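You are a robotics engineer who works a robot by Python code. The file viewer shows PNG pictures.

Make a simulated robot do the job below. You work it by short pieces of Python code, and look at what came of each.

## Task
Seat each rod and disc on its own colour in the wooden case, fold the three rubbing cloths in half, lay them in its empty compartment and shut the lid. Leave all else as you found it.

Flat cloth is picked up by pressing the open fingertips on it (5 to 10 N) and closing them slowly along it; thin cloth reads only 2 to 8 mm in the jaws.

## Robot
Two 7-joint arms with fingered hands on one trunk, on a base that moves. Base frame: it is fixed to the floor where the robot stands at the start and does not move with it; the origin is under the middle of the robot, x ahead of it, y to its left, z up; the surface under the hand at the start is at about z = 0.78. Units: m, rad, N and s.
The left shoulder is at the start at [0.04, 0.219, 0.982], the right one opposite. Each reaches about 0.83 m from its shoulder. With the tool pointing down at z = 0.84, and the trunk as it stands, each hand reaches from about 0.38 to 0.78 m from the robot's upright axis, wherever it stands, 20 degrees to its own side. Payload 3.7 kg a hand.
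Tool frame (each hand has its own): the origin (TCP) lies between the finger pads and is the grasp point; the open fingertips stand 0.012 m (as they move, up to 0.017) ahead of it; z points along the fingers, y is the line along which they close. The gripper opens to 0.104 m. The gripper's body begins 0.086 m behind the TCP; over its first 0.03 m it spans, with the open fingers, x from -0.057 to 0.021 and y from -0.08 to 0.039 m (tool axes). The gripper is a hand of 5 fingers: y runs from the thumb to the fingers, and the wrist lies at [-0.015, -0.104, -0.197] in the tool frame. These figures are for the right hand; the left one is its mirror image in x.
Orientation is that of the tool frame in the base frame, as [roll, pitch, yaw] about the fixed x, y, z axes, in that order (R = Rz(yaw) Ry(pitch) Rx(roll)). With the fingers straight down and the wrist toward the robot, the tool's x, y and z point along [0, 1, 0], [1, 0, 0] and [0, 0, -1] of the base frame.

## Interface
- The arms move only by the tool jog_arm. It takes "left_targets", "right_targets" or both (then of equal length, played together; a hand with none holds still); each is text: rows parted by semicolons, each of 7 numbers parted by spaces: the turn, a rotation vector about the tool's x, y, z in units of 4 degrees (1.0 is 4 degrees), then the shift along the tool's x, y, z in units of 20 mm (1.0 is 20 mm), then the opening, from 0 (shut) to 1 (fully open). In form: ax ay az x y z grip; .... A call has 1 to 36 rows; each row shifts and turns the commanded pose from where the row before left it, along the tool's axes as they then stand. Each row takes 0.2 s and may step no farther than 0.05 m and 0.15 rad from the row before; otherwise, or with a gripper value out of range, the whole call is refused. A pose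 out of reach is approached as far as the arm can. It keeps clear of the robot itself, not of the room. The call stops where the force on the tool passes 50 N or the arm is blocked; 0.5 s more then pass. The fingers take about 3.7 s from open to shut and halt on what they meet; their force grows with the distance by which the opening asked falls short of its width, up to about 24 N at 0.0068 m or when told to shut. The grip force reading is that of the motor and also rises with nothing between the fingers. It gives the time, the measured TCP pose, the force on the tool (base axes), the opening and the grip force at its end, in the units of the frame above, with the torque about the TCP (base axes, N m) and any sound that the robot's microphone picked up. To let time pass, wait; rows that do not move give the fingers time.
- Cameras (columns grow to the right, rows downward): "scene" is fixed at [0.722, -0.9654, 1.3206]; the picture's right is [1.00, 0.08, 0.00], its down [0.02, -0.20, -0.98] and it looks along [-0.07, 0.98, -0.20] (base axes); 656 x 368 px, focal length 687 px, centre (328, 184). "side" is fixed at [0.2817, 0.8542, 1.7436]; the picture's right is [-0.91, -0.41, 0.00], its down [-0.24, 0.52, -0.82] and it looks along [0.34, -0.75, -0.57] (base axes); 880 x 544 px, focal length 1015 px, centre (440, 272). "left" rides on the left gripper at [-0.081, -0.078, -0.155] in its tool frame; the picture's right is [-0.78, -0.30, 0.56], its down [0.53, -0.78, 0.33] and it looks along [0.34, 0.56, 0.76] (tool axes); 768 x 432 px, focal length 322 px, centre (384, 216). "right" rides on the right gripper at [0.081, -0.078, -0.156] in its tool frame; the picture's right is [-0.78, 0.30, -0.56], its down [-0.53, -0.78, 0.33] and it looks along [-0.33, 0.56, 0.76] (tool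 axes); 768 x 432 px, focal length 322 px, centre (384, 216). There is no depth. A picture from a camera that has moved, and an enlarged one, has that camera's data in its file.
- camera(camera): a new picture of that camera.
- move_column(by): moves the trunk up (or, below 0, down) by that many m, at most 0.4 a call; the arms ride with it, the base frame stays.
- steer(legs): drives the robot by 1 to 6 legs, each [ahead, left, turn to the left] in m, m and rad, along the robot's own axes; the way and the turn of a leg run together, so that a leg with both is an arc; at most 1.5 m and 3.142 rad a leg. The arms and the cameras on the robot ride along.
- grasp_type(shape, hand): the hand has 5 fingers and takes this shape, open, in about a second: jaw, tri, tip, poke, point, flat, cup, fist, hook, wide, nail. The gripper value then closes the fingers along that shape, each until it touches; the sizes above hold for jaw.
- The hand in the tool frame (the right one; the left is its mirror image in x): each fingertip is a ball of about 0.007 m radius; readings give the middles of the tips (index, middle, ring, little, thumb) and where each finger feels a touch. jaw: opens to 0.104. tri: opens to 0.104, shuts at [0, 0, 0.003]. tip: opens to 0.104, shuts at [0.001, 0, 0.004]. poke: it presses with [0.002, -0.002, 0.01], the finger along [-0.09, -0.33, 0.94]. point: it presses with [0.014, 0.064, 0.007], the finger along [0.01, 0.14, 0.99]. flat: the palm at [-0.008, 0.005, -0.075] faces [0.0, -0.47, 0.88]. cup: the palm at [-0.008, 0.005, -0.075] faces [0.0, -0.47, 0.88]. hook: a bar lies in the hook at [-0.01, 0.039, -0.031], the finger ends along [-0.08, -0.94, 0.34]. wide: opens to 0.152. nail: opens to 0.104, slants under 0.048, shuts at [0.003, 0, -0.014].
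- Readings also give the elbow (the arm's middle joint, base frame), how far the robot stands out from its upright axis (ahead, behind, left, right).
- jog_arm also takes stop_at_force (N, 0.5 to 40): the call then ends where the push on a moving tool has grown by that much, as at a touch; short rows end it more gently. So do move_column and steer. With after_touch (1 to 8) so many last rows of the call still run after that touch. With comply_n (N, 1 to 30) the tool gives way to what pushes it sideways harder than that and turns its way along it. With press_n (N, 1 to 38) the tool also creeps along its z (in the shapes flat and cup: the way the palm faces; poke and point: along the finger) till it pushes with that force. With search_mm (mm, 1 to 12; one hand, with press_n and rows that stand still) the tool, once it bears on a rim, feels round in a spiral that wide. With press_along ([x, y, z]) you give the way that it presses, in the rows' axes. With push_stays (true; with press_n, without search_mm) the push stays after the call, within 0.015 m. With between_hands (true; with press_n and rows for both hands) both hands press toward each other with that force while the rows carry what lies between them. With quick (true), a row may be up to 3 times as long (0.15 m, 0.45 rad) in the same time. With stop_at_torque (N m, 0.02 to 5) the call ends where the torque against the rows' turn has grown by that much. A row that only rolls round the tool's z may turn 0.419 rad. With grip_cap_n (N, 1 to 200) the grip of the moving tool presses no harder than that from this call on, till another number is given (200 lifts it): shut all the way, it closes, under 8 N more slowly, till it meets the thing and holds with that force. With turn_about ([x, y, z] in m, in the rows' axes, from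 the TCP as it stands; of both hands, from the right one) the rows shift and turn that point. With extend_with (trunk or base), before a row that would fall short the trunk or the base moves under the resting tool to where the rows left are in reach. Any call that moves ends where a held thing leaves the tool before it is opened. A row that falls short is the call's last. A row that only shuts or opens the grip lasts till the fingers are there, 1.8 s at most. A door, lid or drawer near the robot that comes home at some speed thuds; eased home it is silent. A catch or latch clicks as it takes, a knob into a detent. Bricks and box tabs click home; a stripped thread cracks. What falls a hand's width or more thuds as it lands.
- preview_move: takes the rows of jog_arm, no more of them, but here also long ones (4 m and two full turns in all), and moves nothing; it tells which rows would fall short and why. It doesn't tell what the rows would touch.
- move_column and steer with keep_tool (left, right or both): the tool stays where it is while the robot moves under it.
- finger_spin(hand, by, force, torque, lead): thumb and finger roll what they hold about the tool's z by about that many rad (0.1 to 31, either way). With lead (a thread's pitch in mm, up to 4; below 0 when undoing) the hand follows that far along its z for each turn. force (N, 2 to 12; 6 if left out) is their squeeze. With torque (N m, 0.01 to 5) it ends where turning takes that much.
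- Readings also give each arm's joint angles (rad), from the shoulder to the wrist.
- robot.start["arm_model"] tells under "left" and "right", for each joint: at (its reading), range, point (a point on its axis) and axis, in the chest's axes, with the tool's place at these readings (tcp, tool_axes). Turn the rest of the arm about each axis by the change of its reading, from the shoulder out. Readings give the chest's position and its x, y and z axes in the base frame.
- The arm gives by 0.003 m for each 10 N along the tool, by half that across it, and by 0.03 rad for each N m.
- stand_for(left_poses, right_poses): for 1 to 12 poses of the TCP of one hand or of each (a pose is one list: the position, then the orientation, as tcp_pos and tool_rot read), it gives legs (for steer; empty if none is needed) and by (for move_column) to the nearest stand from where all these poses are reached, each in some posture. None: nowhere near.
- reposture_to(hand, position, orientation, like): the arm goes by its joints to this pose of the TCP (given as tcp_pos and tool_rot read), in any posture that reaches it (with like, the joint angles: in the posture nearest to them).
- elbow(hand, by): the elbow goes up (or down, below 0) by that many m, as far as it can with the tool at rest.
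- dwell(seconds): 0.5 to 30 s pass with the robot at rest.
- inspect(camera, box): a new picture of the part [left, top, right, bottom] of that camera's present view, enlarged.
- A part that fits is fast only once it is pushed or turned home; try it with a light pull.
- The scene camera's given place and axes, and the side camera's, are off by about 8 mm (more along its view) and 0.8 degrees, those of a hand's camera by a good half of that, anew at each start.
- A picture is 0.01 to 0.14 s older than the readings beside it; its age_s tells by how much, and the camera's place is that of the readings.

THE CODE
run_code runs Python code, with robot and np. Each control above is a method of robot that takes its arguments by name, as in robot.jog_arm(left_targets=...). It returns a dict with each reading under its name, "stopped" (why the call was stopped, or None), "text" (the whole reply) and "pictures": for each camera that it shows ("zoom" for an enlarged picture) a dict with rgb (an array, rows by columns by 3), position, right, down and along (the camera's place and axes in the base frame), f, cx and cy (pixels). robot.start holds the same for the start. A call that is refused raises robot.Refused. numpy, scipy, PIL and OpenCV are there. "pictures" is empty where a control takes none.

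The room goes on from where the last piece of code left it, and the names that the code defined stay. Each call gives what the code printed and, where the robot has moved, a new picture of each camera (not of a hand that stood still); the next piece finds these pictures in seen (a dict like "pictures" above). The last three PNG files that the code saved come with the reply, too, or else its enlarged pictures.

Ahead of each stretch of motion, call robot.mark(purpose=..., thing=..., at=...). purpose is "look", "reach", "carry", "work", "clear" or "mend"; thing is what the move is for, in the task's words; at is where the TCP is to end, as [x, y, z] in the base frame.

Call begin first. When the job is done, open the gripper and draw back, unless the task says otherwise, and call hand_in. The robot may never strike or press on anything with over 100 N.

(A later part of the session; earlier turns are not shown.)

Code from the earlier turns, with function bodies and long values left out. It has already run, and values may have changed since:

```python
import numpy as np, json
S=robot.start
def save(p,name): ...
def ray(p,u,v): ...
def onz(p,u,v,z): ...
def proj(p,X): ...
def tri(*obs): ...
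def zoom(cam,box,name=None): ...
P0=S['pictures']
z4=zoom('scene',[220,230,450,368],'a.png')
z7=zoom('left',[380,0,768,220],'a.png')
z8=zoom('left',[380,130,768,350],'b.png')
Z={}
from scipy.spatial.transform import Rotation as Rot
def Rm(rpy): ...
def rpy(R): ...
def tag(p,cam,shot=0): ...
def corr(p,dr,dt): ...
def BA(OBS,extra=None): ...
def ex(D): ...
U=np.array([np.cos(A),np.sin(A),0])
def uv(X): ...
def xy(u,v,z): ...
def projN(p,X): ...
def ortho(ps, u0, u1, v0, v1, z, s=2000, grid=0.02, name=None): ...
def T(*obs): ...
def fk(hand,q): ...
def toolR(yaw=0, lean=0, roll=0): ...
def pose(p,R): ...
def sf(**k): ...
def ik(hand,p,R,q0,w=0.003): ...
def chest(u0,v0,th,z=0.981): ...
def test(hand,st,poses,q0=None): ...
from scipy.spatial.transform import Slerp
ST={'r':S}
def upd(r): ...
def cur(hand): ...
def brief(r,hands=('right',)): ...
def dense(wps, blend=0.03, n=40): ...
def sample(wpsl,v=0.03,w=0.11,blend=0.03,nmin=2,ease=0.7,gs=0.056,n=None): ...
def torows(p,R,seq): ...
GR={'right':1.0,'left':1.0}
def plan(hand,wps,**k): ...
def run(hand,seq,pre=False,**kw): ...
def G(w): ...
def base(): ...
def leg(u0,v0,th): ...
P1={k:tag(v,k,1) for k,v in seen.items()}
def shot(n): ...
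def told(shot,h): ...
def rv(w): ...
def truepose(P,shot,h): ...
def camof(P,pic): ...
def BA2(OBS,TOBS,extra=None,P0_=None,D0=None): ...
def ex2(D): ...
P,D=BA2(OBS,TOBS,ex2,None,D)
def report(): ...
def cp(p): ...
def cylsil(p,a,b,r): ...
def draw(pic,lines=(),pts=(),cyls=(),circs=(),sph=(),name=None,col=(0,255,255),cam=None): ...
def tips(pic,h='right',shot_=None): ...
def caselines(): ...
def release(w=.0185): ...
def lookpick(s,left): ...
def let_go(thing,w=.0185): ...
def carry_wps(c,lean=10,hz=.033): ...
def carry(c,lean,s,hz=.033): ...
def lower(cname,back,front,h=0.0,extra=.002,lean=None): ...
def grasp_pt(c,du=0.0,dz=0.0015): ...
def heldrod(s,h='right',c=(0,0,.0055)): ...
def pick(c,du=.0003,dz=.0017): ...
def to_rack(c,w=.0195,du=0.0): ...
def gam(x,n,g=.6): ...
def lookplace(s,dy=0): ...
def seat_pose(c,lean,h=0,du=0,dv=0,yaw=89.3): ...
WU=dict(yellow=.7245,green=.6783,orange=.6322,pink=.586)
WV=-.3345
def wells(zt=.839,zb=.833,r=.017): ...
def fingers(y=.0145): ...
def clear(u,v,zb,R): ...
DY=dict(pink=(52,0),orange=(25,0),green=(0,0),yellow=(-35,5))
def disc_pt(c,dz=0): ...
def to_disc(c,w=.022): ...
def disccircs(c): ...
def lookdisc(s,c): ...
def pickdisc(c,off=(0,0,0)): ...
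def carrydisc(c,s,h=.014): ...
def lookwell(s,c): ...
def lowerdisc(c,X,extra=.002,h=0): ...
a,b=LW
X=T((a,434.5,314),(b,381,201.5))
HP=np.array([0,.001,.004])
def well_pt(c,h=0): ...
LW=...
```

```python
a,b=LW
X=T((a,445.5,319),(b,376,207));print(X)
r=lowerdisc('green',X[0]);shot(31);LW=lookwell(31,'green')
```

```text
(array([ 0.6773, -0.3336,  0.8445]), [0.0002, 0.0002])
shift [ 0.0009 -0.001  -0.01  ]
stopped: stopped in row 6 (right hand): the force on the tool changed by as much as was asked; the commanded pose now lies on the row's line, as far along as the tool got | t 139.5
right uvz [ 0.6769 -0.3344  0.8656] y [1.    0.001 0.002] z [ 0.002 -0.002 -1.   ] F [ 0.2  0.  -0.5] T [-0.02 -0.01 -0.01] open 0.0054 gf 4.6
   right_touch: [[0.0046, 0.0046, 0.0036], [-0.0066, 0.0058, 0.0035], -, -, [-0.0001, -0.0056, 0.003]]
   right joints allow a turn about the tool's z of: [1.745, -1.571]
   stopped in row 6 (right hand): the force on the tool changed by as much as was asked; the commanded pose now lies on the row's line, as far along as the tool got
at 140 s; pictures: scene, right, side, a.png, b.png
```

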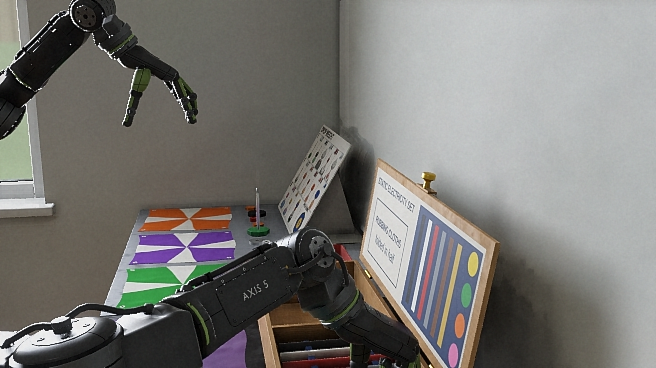

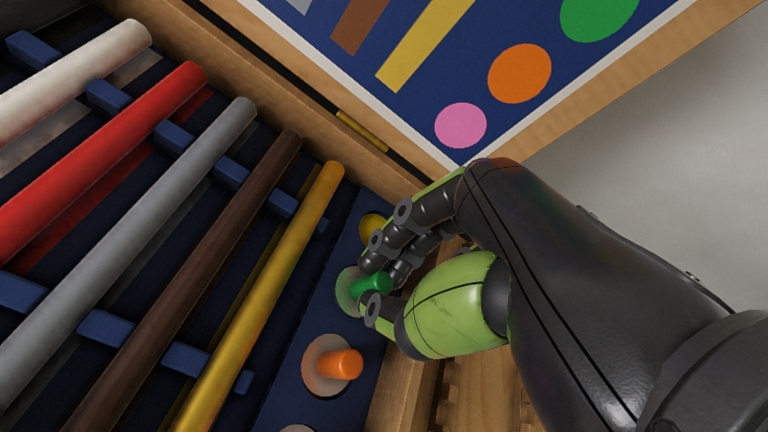

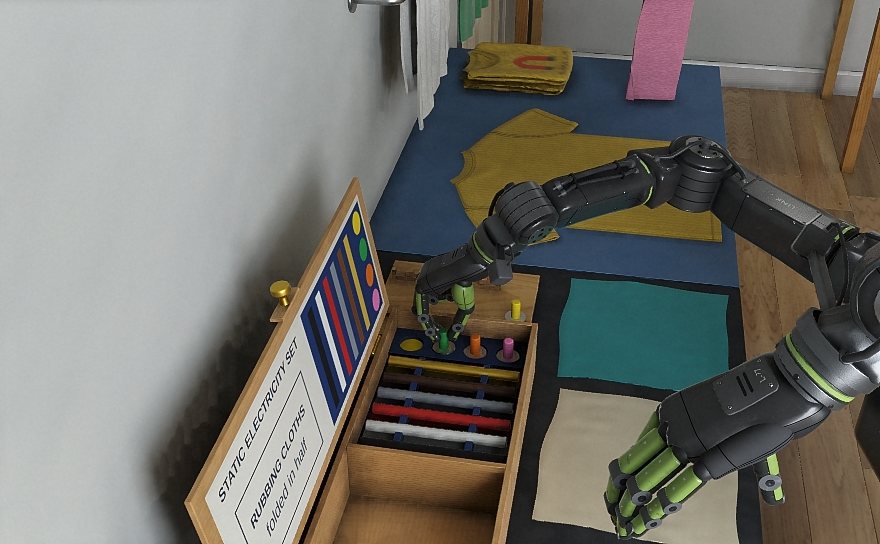

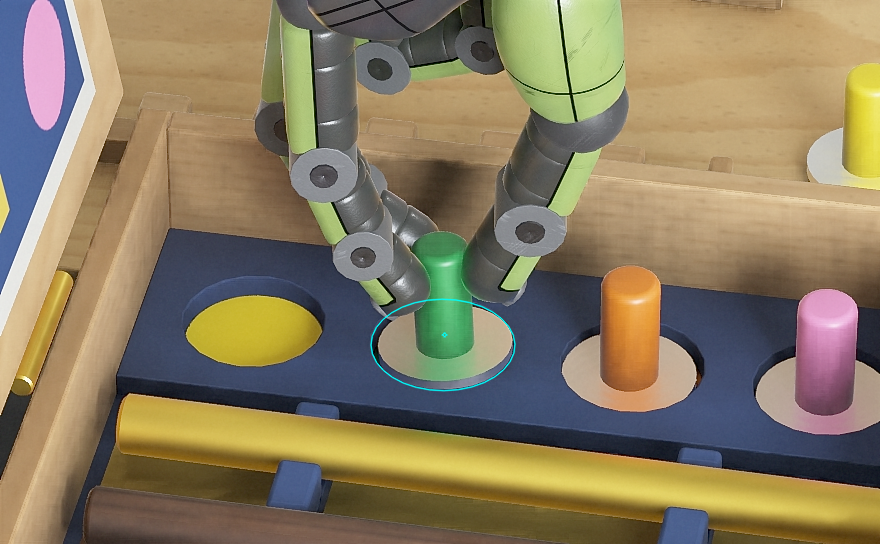

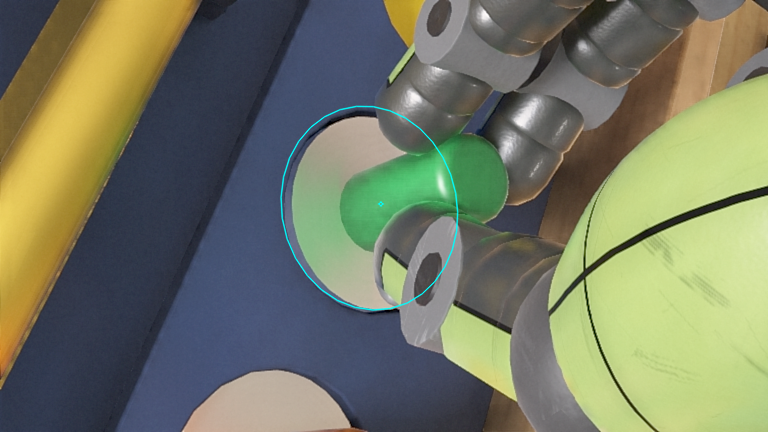

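```python
p,R=cur('right')
r=run('right',[(p+U*.0004+[0,0,-.0013*i],R,0) for i in range(1,5)],stop_at_force=3.5);shot(32);LW=lookwell(32,'green')
```

```text
stopped: None | t 140.8
right uvz [ 0.6773 -0.334   0.8615] y [ 1.    -0.001  0.004] z [ 0.004 -0.002 -1.   ] F [-0.5  0.4  2.1] T [-0.05 -0.06 -0.02] open 0.0067 gf 6.5
   right_touch: [[0.0055, 0.0051, 0.0036], [-0.0049, 0.0051, 0.0043], -, -, [0.0002, -0.0066, 0.0026]]
   right joints allow a turn about the tool's z of: [1.745, -1.571]
at 141 s; pictures: scene, right, side, a.png, b.png
```

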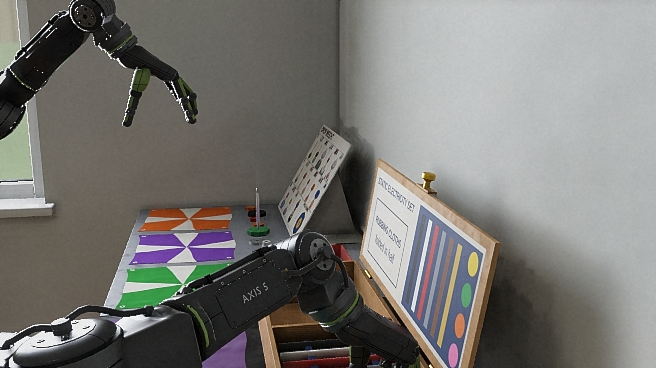

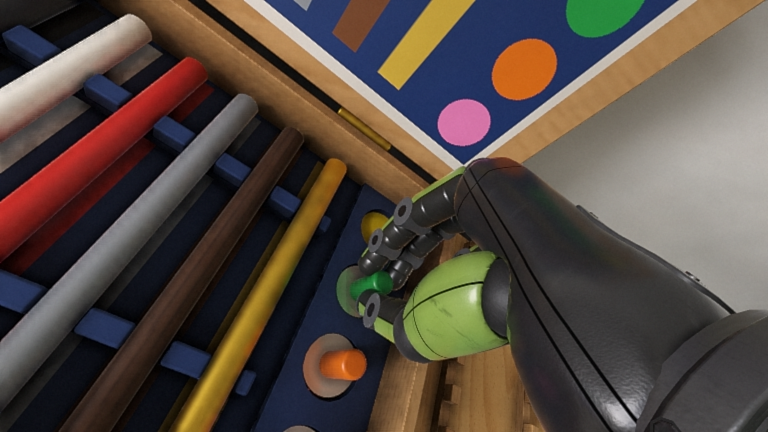

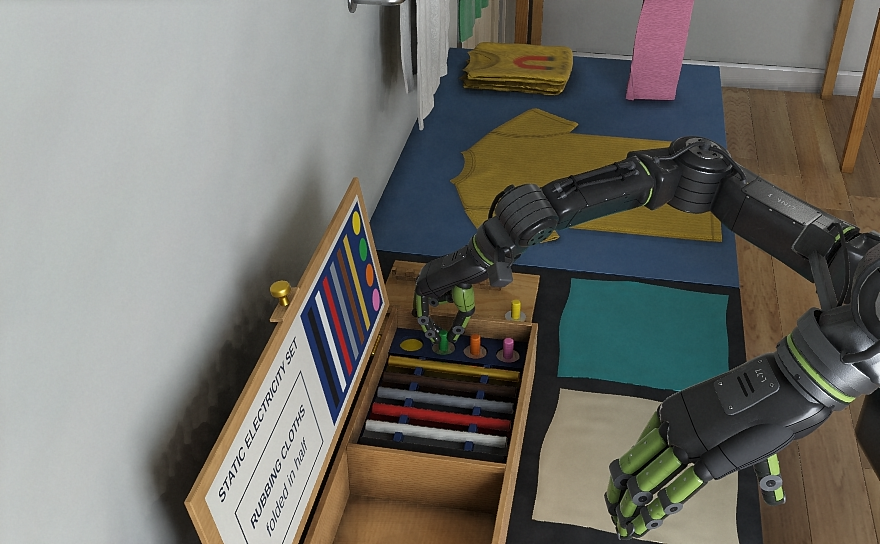

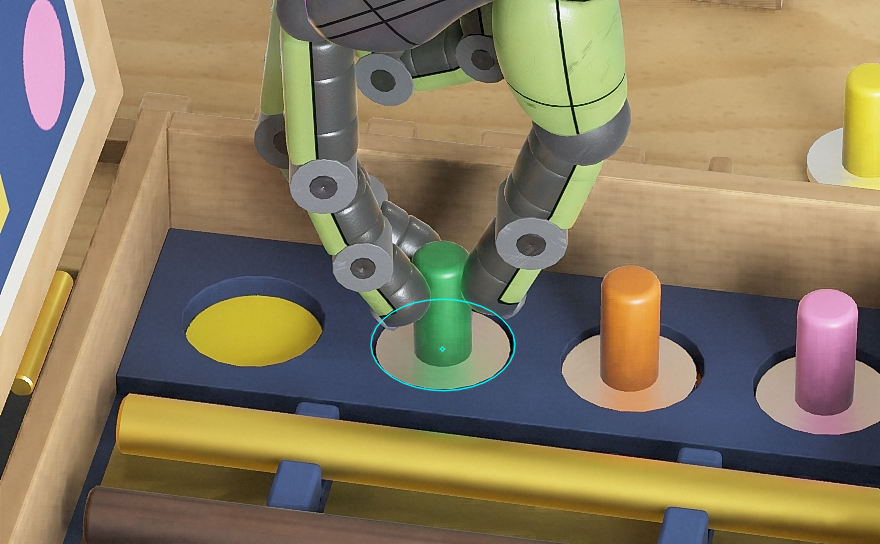

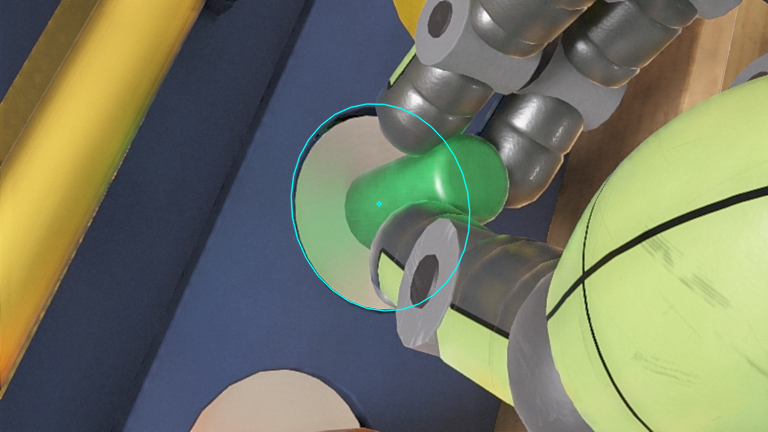

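```python
HP=np.array([0,.0003,.004])
let_go('green disc',.018)
robot.mark(purpose='reach',thing='yellow disc',at=disc_pt('yellow')[0].tolist())
r=run('right',plan('right',to_disc('yellow'),v=.033,w=.12));shot(33)
LK=lookdisc(33,'yellow')
c=tag(zoom('side',[385,305,535,385],'c.png'),'side')
```

```text
stopped: None | t 142.9
right uvz [ 0.6765 -0.3355  0.86  ] y [ 1.    -0.001  0.002] z [ 0.002 -0.002 -1.   ] F [-0.4  0.4 -0.5] T [-0.05 -0.09 -0.03] open 0.0184 gf 0.0
   right joints allow a turn about the tool's z of: [1.745, -1.571]
stopped: None | t 145.1
right uvz [ 0.5926 -0.4867  0.8361] y [ 0.82  -0.567  0.083] z [ 0.066 -0.051 -0.997] F [-0.1  0.1  0.2] T [-0.03  0.02 -0.01] open 0.0219 gf 0.0
   right joints allow a turn about the tool's z of: [2.094, -2.967]
at 145 s; pictures: scene, right, side, a.png, b.png, c.png
```

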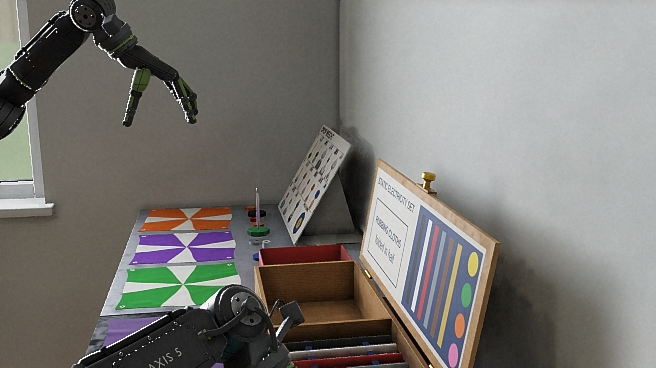

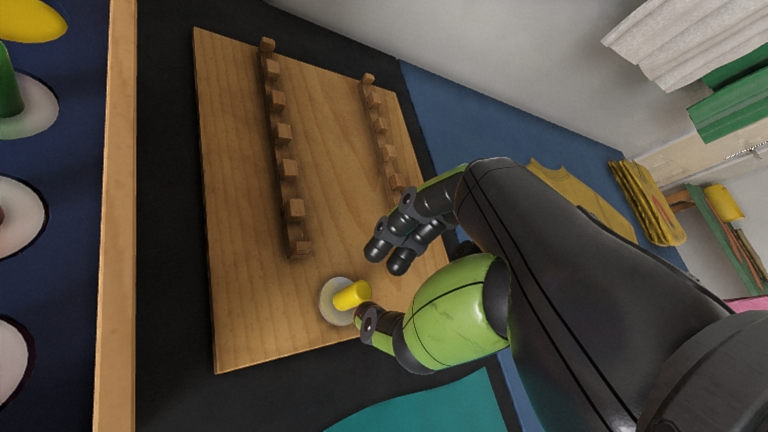

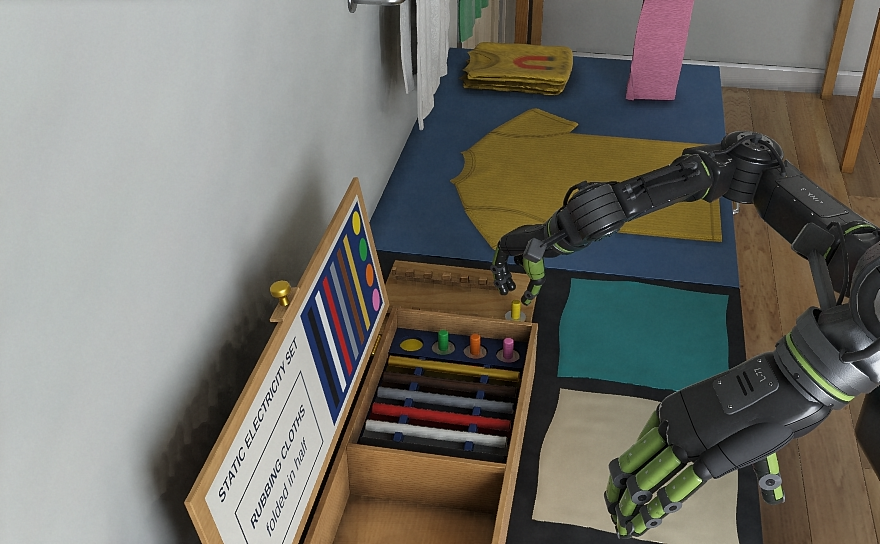

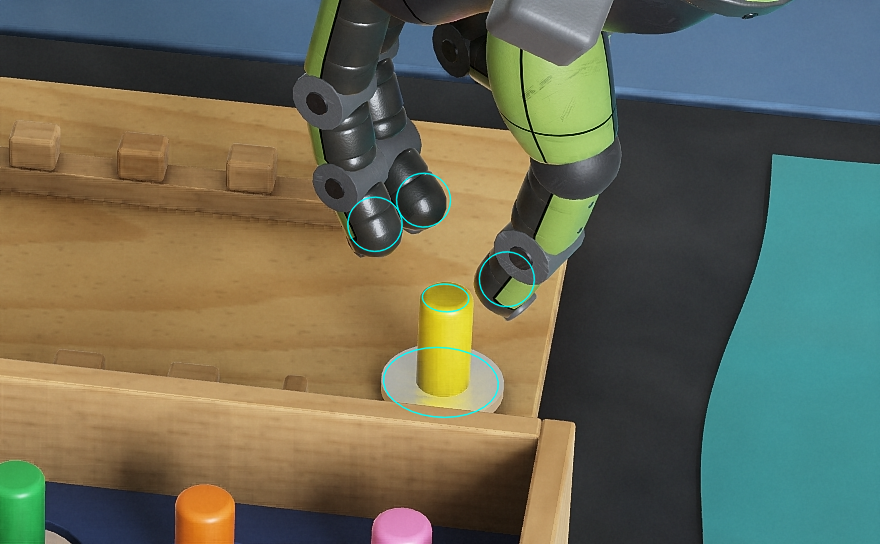

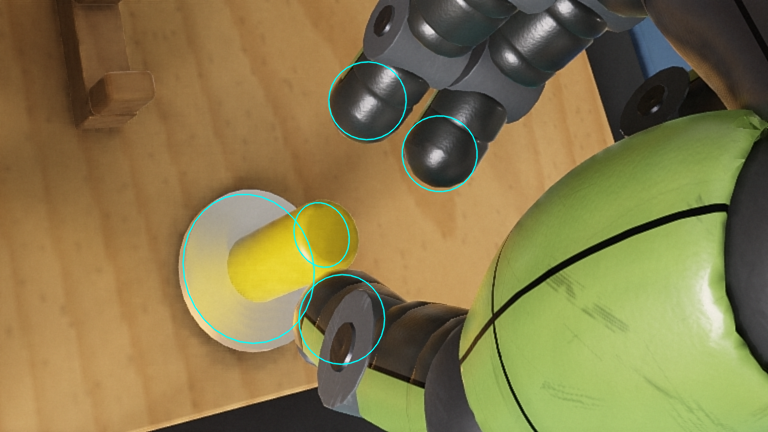

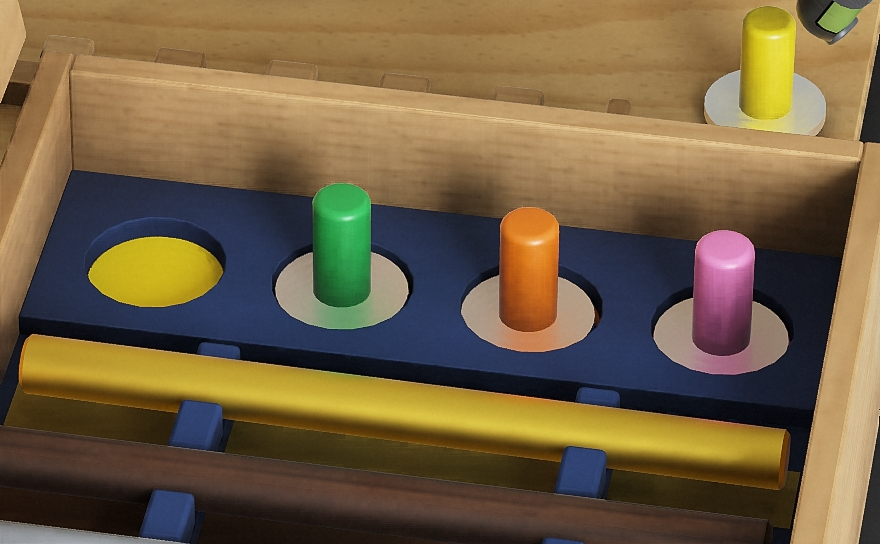

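```python
if pickdisc('yellow',(-0.0003,0,0.0008)):
    carrydisc('yellow',34,h=.0135);LW=lookwell(34,'yellow')
```

```text
stopped: None | t 146.3
right uvz [ 0.5929 -0.4861  0.8163] y [ 0.814 -0.574  0.09 ] z [ 0.073 -0.054 -0.996] F [ 0.   0.1 -0.5] T [-0.05 -0.02 -0.01] open 0.0219 gf 0.2
   right joints allow a turn about the tool's z of: [2.094, -3.665]
stopped: None | t 147.8
right uvz [ 0.5926 -0.4859  0.817 ] y [ 0.814 -0.574  0.09 ] z [ 0.074 -0.052 -0.996] F [ 0.2  0.3 -0.2] T [-0.07 -0.01 -0.02] open 0.0034 gf 5.4
   right_touch: [[0.0047, 0.0056, 0.0045], [-0.005, 0.0055, 0.0041], -, -, [0.0014, -0.0064, 0.0042]]
   right joints allow a turn about the tool's z of: [2.094, -3.665]
[[0.0088, 0.0097, 0.0036], [-0.009, 0.0096, 0.0045], [-0.0253, -0.007, -0.0592], [-0.0357, -0.0078, -0.0658], [0.0008, -0.0121, 0.0028]]
stopped: None | t 150.8
right uvz [ 0.7232 -0.3333  0.8757] y [ 0.814 -0.574  0.09 ] z [ 0.073 -0.054 -0.996] F [-0.4  0.1 -0.5] T [-0.03 -0.07  0.01] open 0.0036 gf 7.0
   right_touch: [[0.0051, 0.0052, 0.004], [-0.0053, 0.0042, 0.003], -, -, [0.0019, -0.0059, 0.0038]]
   right joints allow a turn about the tool's z of: [0.698, -1.745]
at 151 s; pictures: scene, right, side, a.png, b.png
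```

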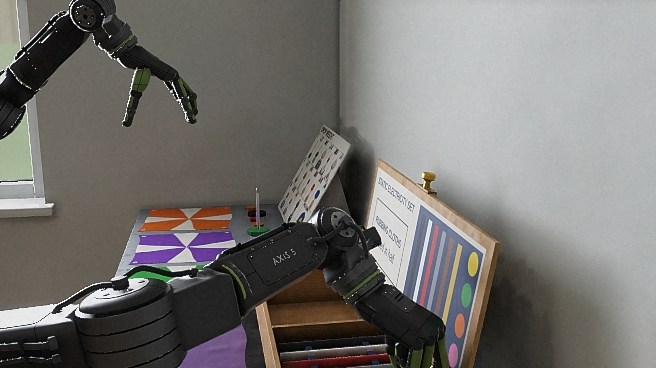

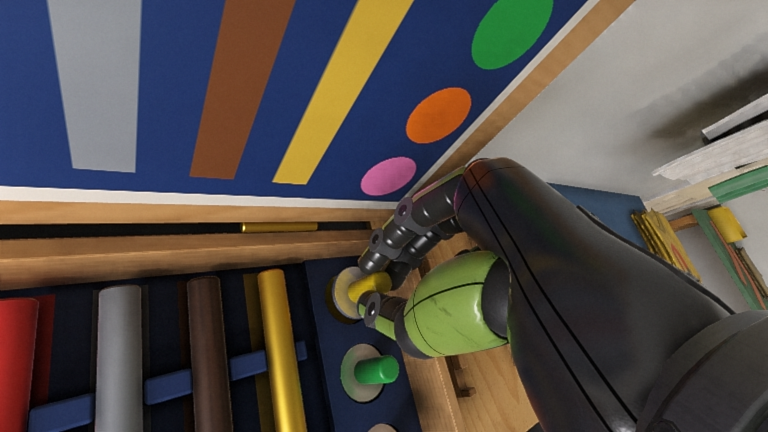

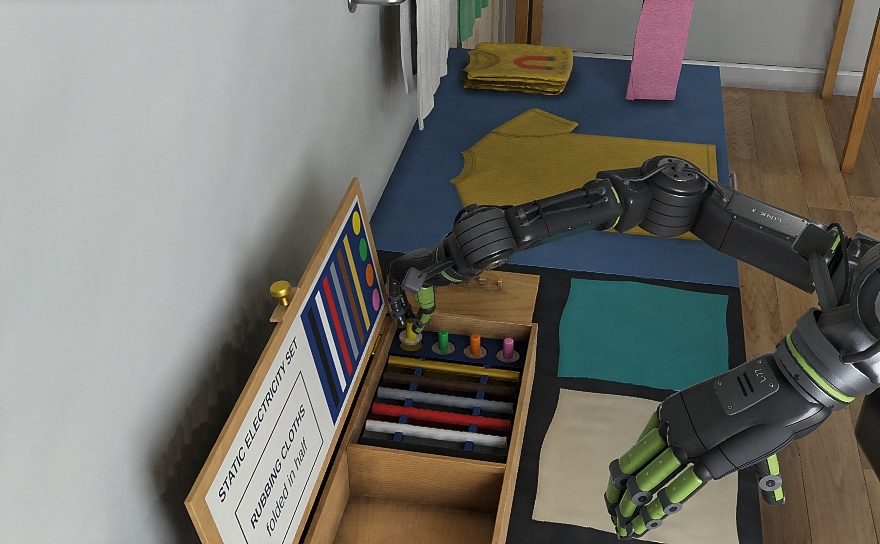

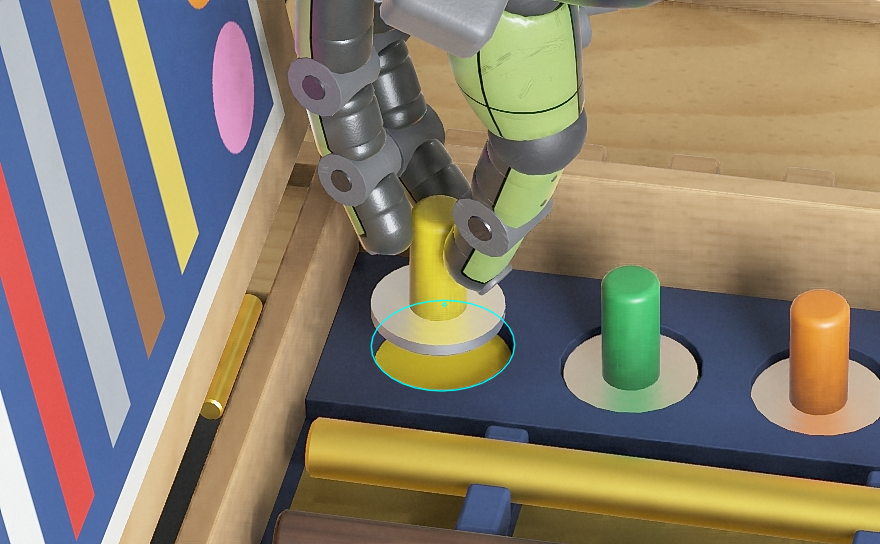

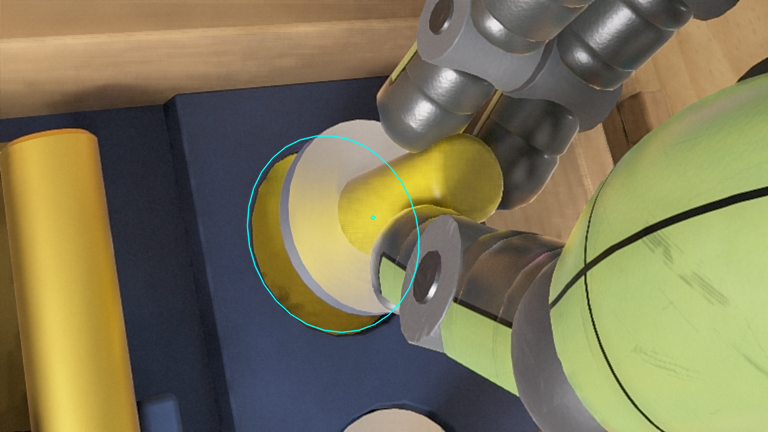

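```python
a,b=LW
X=T((a,438,303),(b,371,212));print(X)
def lowerdisc(c,X,extra=.002,h=0):
    d=np.array([WU[c]-.0001,WV-.0001,.8345+h])-np.array(X);print('shift',d.round(4))
    p,R=cur('right');p1=p+xy(d[0],d[1],-.003);p2=p+xy(*d)+[0,0,.003];n=int(np.ceil((.003+extra)/.0013))
    seq=[(p+xy(d[0],d[1],-.001),R,0),(p1,R,0)];m=max(1,int(np.ceil(np.linalg.norm(p2-p1)/.002)))
    seq+=[(p1+(p2-p1)*i/m,R,0) for i in range(1,m+1)]+[(p2+[0,0,-(.003+extra)*i/n],R,0) for i in range(1,n+1)]
    return run('right',seq,stop_at_force=3.0)
r=lowerdisc('yellow',X[0]+[-.0002,0,0],extra=.0012);shot(35);LW=lookwell(35,'yellow')
```

```text
(array([ 0.7249, -0.3329,  0.8502]), [0.0003, 0.0003])
shift [-0.0003 -0.0017 -0.0157]
stopped: stopped in row 11 (right hand): the force on the tool changed by as much as was asked; the commanded pose now lies on the row's line, as far along as the tool got | t 153.5
right uvz [ 0.7227 -0.3344  0.8623] y [ 0.814 -0.574  0.09 ] z [ 0.073 -0.054 -0.996] F [-0.4 -0.1  1.3] T [-0.01 -0.03  0.  ] open 0.0034 gf 7.0
   right_touch: [[0.0047, 0.005, 0.0041], [-0.0051, 0.0054, 0.0036], -, -, [0.0007, -0.0064, 0.0039]]
   right joints allow a turn about the tool's z of: [0.698, -1.92]
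   stopped in row 11 (right hand): the force on the tool changed by as much as was asked; the commanded pose now lies on the row's line, as far along as the tool got
at 154 s; pictures: scene, right, side, a.png, b.png
```

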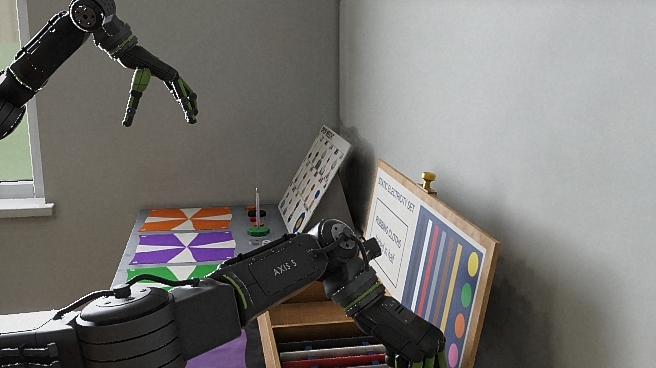

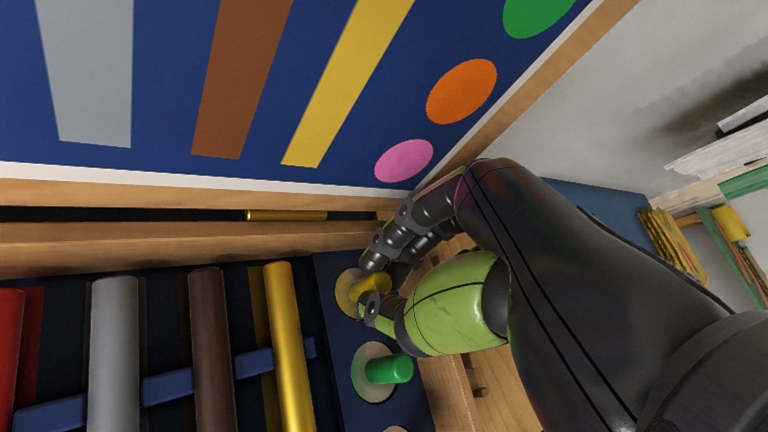

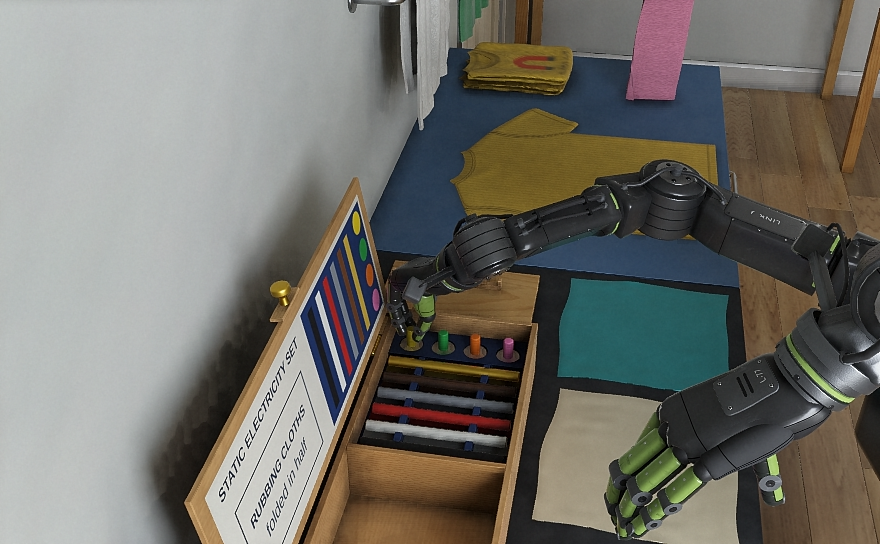

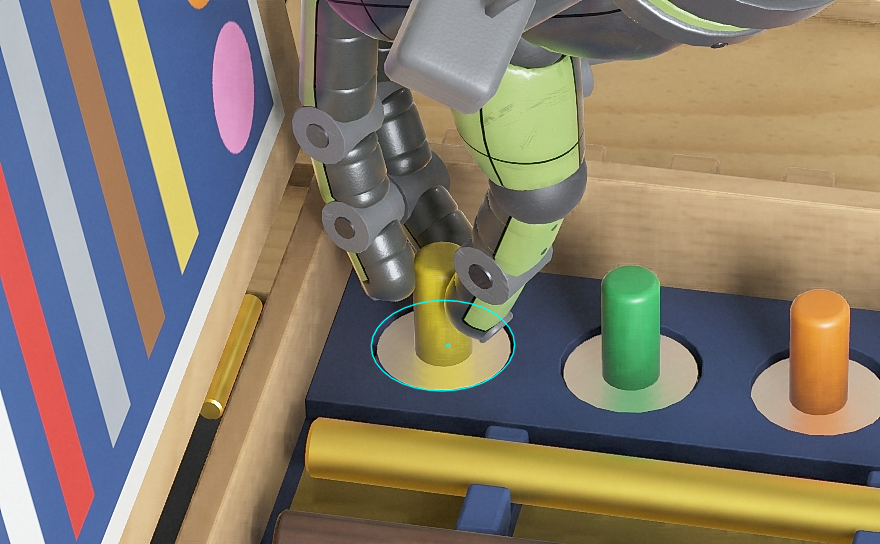

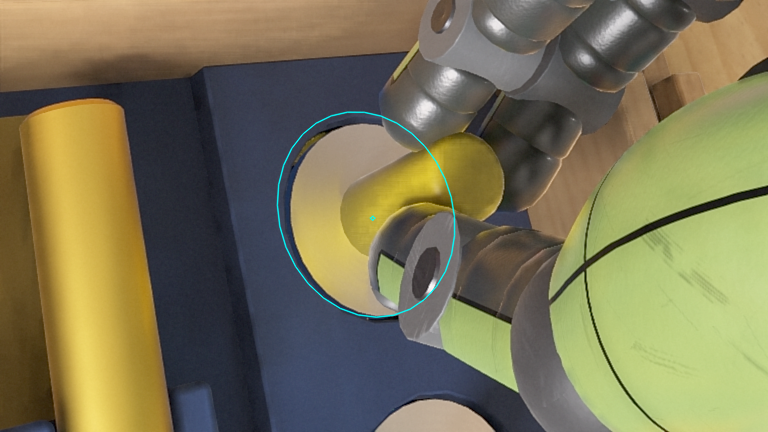

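```python
def maskpts(pic,fn,z,u0,u1,v0,v1,s=1000):
    im=ortho(cp(pic),u0,u1,v0,v1,z,s=s,grid=None);return im
im=ortho([cp(P1['side'])],0.22,0.58,-0.68,-0.05,0.778,s=1500,grid=.02,name='a.png')
im=ortho([cp(P0['scene']),cp(P1['left'])],0.22,0.8,-0.12,0.26,0.778,s=1500,grid=.02,name='b.png')
print('floor',T((z8,87,213),(z4,380,184)),T((z8,304,0),(Z['d2'],622,422)),T((z7,301,255),(Z['d2'],622,422)))
print('left wall',T((z8,42,192),(z4,379,83)),T((z8,172,362),(z4,124,98)))
ql=np.array(S['left_joint angles']);qr=np.array(ST['r']['right_joint angles'])
def pair(u,v,z,al=18,lean=0,hw=.088): return (xy(u,v+hw,z),toolR(-al,lean)),(xy(u,v-hw,z),toolR(al,lean))
for st,tg in[((-.04,0,0),(.39,0,.79,18,1)),((0,0,0),(.39,0,.79,18,1)),((-.04,.07,0),(.39,0,.79,18,1)),((-.04,0,0),(.39,0,.95,18,1)),((0,0,0),(.70,0,.8,18,10)),((-.04,0,0),(.70,0,.8,18,10)),((-.04,0,0),(.70,0,.8,18,15))]:
    L,Rr=pair(*tg);print(st,tg);test('left',st,[('L',*L)],ql);test('right',st,[('R',*Rr)],qr)
```

```text
floor (array([0.7523, 0.1943, 0.7839]), [0.0015, 0.0015]) (array([ 0.7527, -0.0916,  0.7811]), [0.0004, 0.0004]) (array([ 0.7522, -0.0887,  0.785 ]), [0.0002, 0.0002])
left wall (array([0.7524, 0.1992, 0.8641]), [0.0017, 0.0017]) (array([0.5587, 0.1986, 0.8664]), [0.0001, 0.0001])
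(-0.04, 0, 0) (0.39, 0, 0.79, 18, 1)
  L err 0.0mm 0.0deg [ 1.81  0.75 -1.83  2.23  1.   -1.17  1.34] reach 0.305 elb [0.24 0.42 1.04]
  R err 0.0mm 0.0deg [ 1.69  0.76 -1.7   2.23  0.98 -1.25  1.28] reach 0.305 elb [ 0.24 -0.42  1.01]
(0, 0, 0) (0.39, 0, 0.79, 18, 1)
  L err 0.0mm 0.0deg [ 1.81  0.77 -1.82  2.37  0.97 -1.24  1.44] reach 0.267 elb [0.27 0.42 1.04]
  R err 0.0mm 0.0deg [ 1.7   0.78 -1.69  2.37  0.96 -1.32  1.39] reach 0.267 elb [ 0.28 -0.43  1.01]
(-0.04, 0.07, 0) (0.39, 0, 0.79, 18, 1)
  L err 0.0mm 0.0deg [ 1.79  0.5  -1.79  2.13  1.   -1.24  1.47] reach 0.331 elb [0.28 0.42 1.04]
  R err 0.0mm 0.0deg [ 1.71  1.01 -1.72  2.27  1.03 -1.14  1.09] reach 0.294 elb [ 0.18 -0.41  1.  ]
(-0.04, 0, 0) (0.39, 0, 0.95, 18, 1)
  L err 0.0mm 0.0deg [ 2.22  0.72 -1.74  2.07  1.55 -1.24  1.09] reach 0.346 elb [0.2  0.41 1.13]
  R err 0.0mm 0.0deg [ 1.94  0.72 -1.41  2.07  1.43 -1.46  1.07] reach 0.347 elb [ 0.23 -0.41  1.08]
(0, 0, 0) (0.7, 0, 0.8, 18, 10)
  L err 0.0mm 0.0deg [ 1.7   0.37 -1.85  1.1   1.34 -0.69  0.62] reach 0.541 elb [0.34 0.32 1.02]
  R err 0.0mm 0.0deg [ 1.57  0.39 -1.6   1.1   1.18 -0.81  0.57] reach 0.541 elb [ 0.34 -0.32  0.98]
(-0.04, 0, 0) (0.7, 0, 0.8, 18, 10)
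  L err 0.0mm 0.0deg [ 1.65  0.23 -1.81  0.77  1.55 -0.67  0.33] reach 0.580 elb [0.31 0.27 1.  ]
  R err 0.0mm 0.0deg [ 1.53  0.24 -1.5   0.77  1.28 -0.79  0.3 ] reach 0.581 elb [ 0.31 -0.28  0.97]
(-0.04, 0, 0) (0.7, 0, 0.8, 18, 15)
  L err 0.0mm 0.0deg [ 1.65  0.3  -1.85  0.91  1.39 -0.57  0.51] reach 0.566 elb [0.31 0.29 1.  ]
  R err 0.0mm 0.0deg [ 1.54  0.31 -1.58  0.9   1.2  -0.69  0.45] reach 0.566 elb [ 0.31 -0.3   0.97]
at 154 s; pictures: a.png, b.png
```

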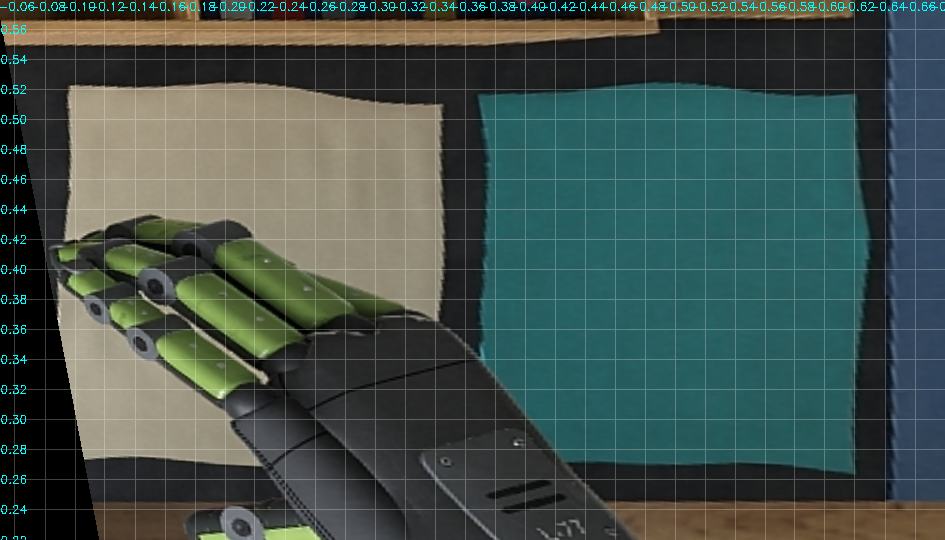

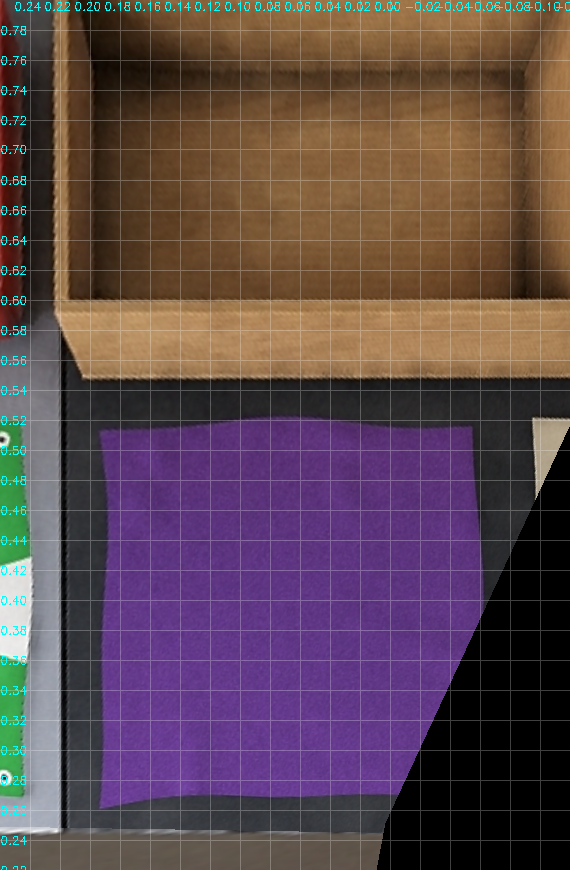

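```python
def plan2(wl,wr,**k):
    (pl,Rl),(pr,Rr)=cur('left'),cur('right')
    return sample([[(pl,Rl,GR['left'])]+wl,[(pr,Rr,GR['right'])]+wr],**k)
def run2(sl,sr,pre=False,**kw):
    a=dict(left_targets=torows(*cur('left'),sl),right_targets=torows(*cur('right'),sr))
    if pre: print(len(sl),'rows;',robot.preview_move(**a)['text']);return
    r=upd(robot.jog_arm(**a,**kw));GR['left']=sl[-1][2];GR['right']=sr[-1][2];brief(r,('left','right'));return r
def tobody(p,R,stand):
    # pose given for a planned stand -> same pose relative to the present stand
    c1,R1=chest(*stand);b,th=base();c0,R0=chest(b[0],b[1],th);M=R0@R1.T
    return c0+M@(p-c1),M@R
let_go('yellow disc',.017)
STT=(-.03,-.45,0)
L,Rr=pair(.393,-.497,.90,18,1,.092);Lb,Rb=tobody(*L,STT),tobody(*Rr,STT)
p,R=cur('right');pl,Rl=cur('left');g=GR['right']
mid=lambda a,b,t:Slerp([0,1],Rot.from_matrix([a,b]))(t).as_matrix()
wr=[(p+[0,0,.035]-U*.002,R,g),(p+[0,0,.085]-U*.06,mid(R,Rb[1],.2),G(.04)),(Rb[0]+U*.06+[0,0,.03],mid(R,Rb[1],.85),G(.09)),(*Rb,1.0)]
wl=[(pl+(Lb[0]-pl)*t,mid(Rl,Lb[1],t),1.0) for t in(.05,.25,.85,1)]
sl,sr=plan2(wl,wr,v=.03,gs=.08);run2(sl,sr,pre=True)
```

```text
stopped: None | t 154.8
right uvz [ 0.7225 -0.334   0.8624] y [ 0.815 -0.572  0.092] z [ 0.076 -0.053 -0.996] F [-1.5  0.8  0.7] T [-0.05 -0.09  0.01] open 0.0166 gf 0.1
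   right_touch: [[0.0126, 0.027, -0.0031], -, -, -, -]
   right joints allow a turn about the tool's z of: [0.698, -1.92]
16 rows; every row is in reach
left fingertips at the last pose, as now bent (base frame): [[0.45, 0.077, 0.899], [0.448, 0.094, 0.898], [0.446, 0.111, 0.902], [0.44, 0.125, 0.921], [0.334, 0.062, 0.898]]
right fingertips at the last pose, as now bent (base frame): [[0.484, -0.074, 0.898], [0.497, -0.085, 0.898], [0.493, -0.113, 0.958], [0.501, -0.122, 0.965], [0.468, -0.103, 0.898]]
at 155 s; pictures: scene, right, side
```

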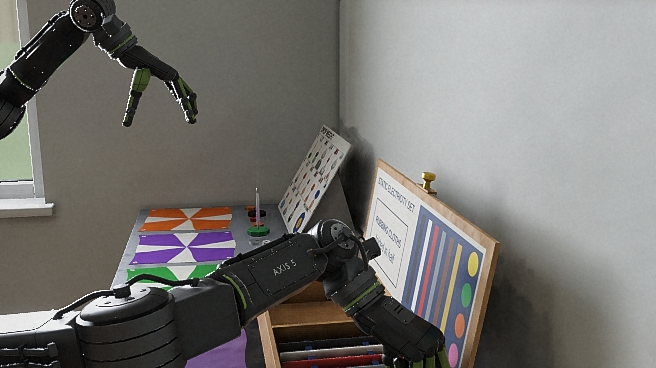

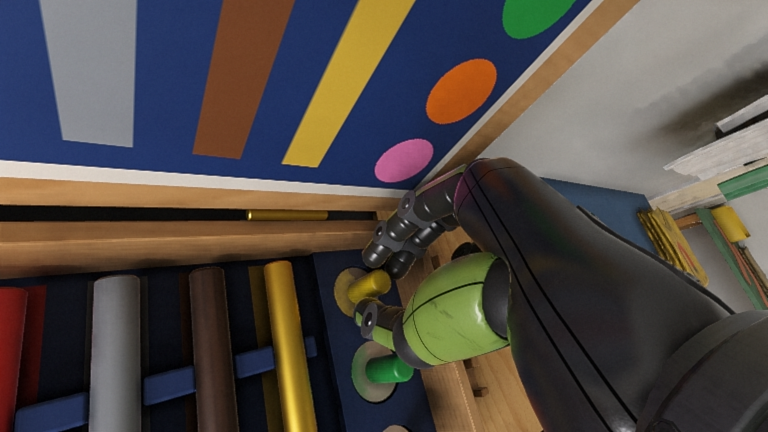

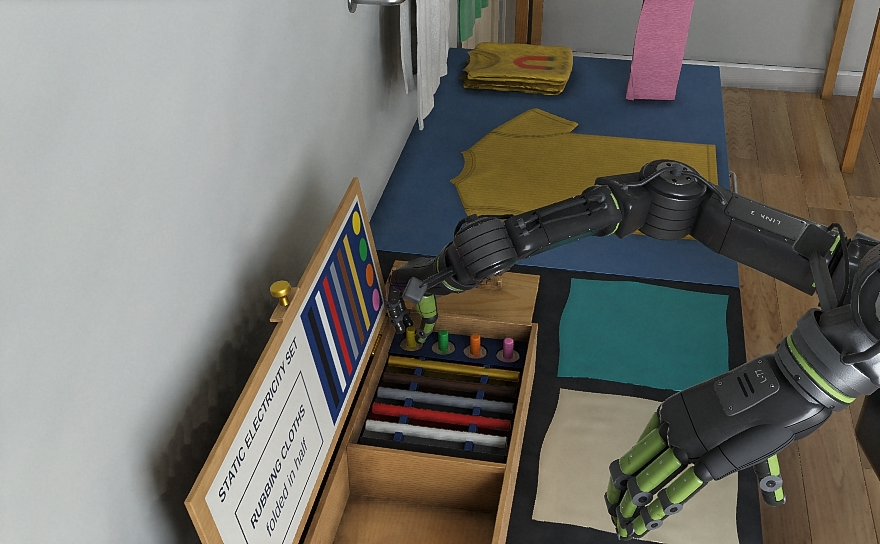

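```python
robot.mark(purpose='reach',thing='teal rubbing cloth',at=xy(.393,-.589,.79).tolist())
r=run2(sl,sr)
r=upd(robot.grasp_type(shape='jaw',hand='right'));GR['right']=1.0
c=tag(zoom('side',[350,310,535,460],'c.png'),'side')
print(r['stands out'],r['left_elbow'],r['right_elbow'],r['left_joint angles'],r['right_joint angles'])
```

```text
stopped: None | t 159.0
left uvz [ 0.3984 -0.0238  0.9006] y [ 0.998 -0.066  0.021] z [ 0.021  0.002 -1.   ] F [-0.2 -0.  -0.1] T [ 0.   -0.02  0.  ] open 0.1037 gf 0.0
right uvz [ 0.4444 -0.2038  0.9017] y [0.847 0.532 0.015] z [ 0.009  0.014 -1.   ] F [-0.3  0.4 -0.4] T [-0.02 -0.06 -0.04] open 0.1021 gf 0.1
   left joints allow a turn about the tool's z of: [3.665, -2.618]
   right joints allow a turn about the tool's z of: [2.618, -3.665]
[0.5, 0.43, 0.44, 0.53] [0.0998, 0.294, 1.1411] [0.4669, -0.463, 1.0441] [2.199, 0.581, -1.836, 2.143, 1.405, -1.159, 1.332] [1.866, 0.941, -1.464, 2.225, 1.368, -1.372, 1.021]
at 160 s; pictures: scene, right, left, side, c.png
```

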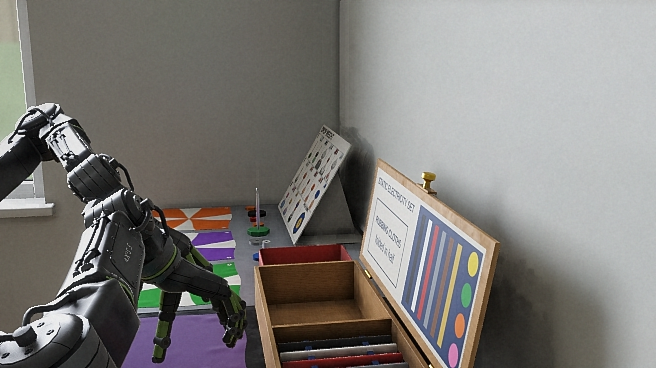

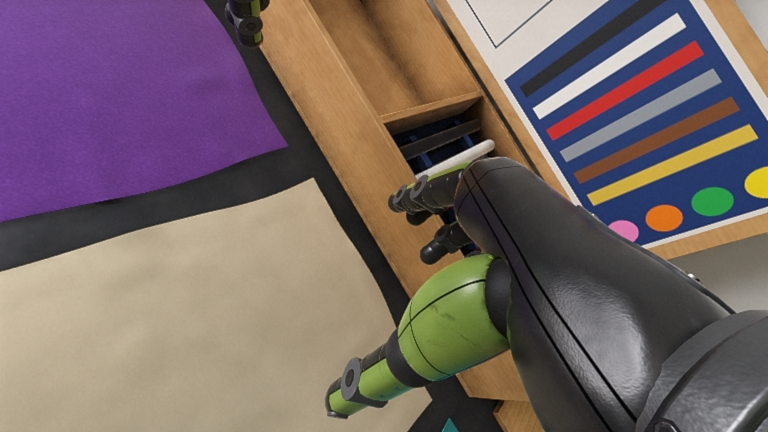

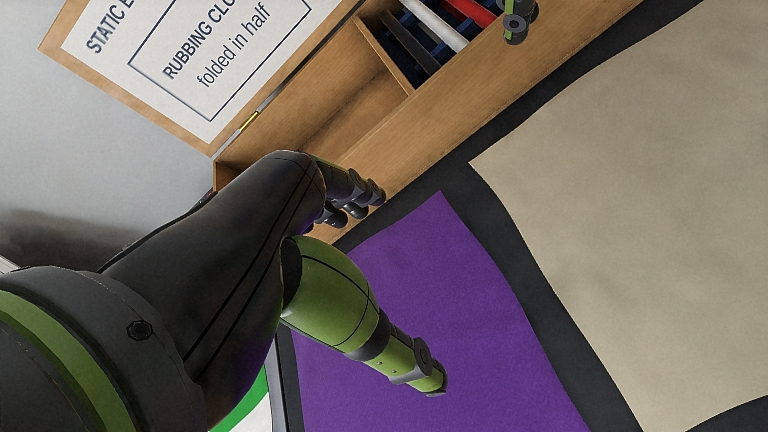

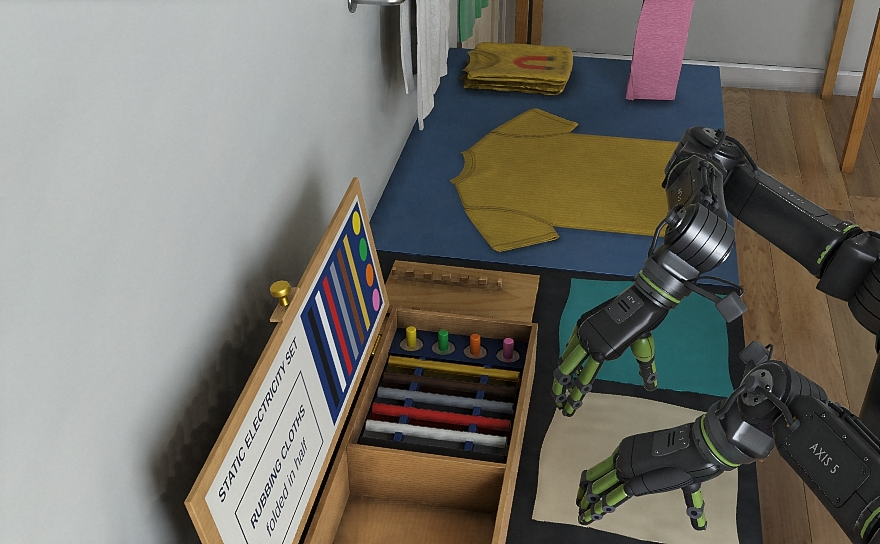

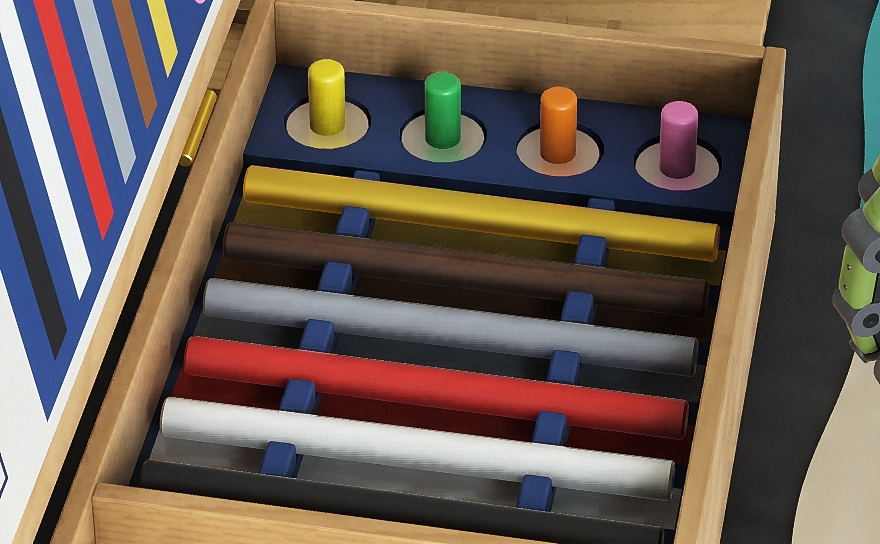

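```python
shot(36)
a=tag(zoom('side',[560,440,725,544]),'side');draw(a,sph=tips(a,'left'),name='a.png')
b=tag(zoom('left',[310,150,530,410]),'left',36);draw(b,sph=tips(b,'left'),pts=[D['beigeFL'],D['purpleFR']],name='b.png')
c=tag(zoom('scene',[130,280,280,368]),'scene');draw(c,sph=tips(c,'left'),name='c.png')
print(leg(*STT))
r=upd(robot.steer(legs=[leg(*STT)]));brief(r,('left','right'));print(base());shot(37)
```

```text
[-0.06431062973835878, -0.27451931395300605, -0.24739923397278818]
stopped: None | t 162.3
left uvz [ 0.3943 -0.411   0.9008] y [ 0.95  -0.31   0.021] z [ 0.021 -0.003 -1.   ] F [-0.3 -0.3 -0.1] T [ 0.03 -0.05  0.02] open 0.1037 gf 0.1
right uvz [ 0.3943 -0.5964  0.9015] y [0.951 0.307 0.014] z [ 0.011  0.011 -1.   ] F [-0.4  0.3 -0.6] T [-0.03 -0.08 -0.05] open 0.104 gf 0.0
(array([-0.02688257, -0.45496503]), np.float64(-0.2636044758864083))
at 162 s; pictures: scene, right, left, side, a.png, b.png, c.png
```

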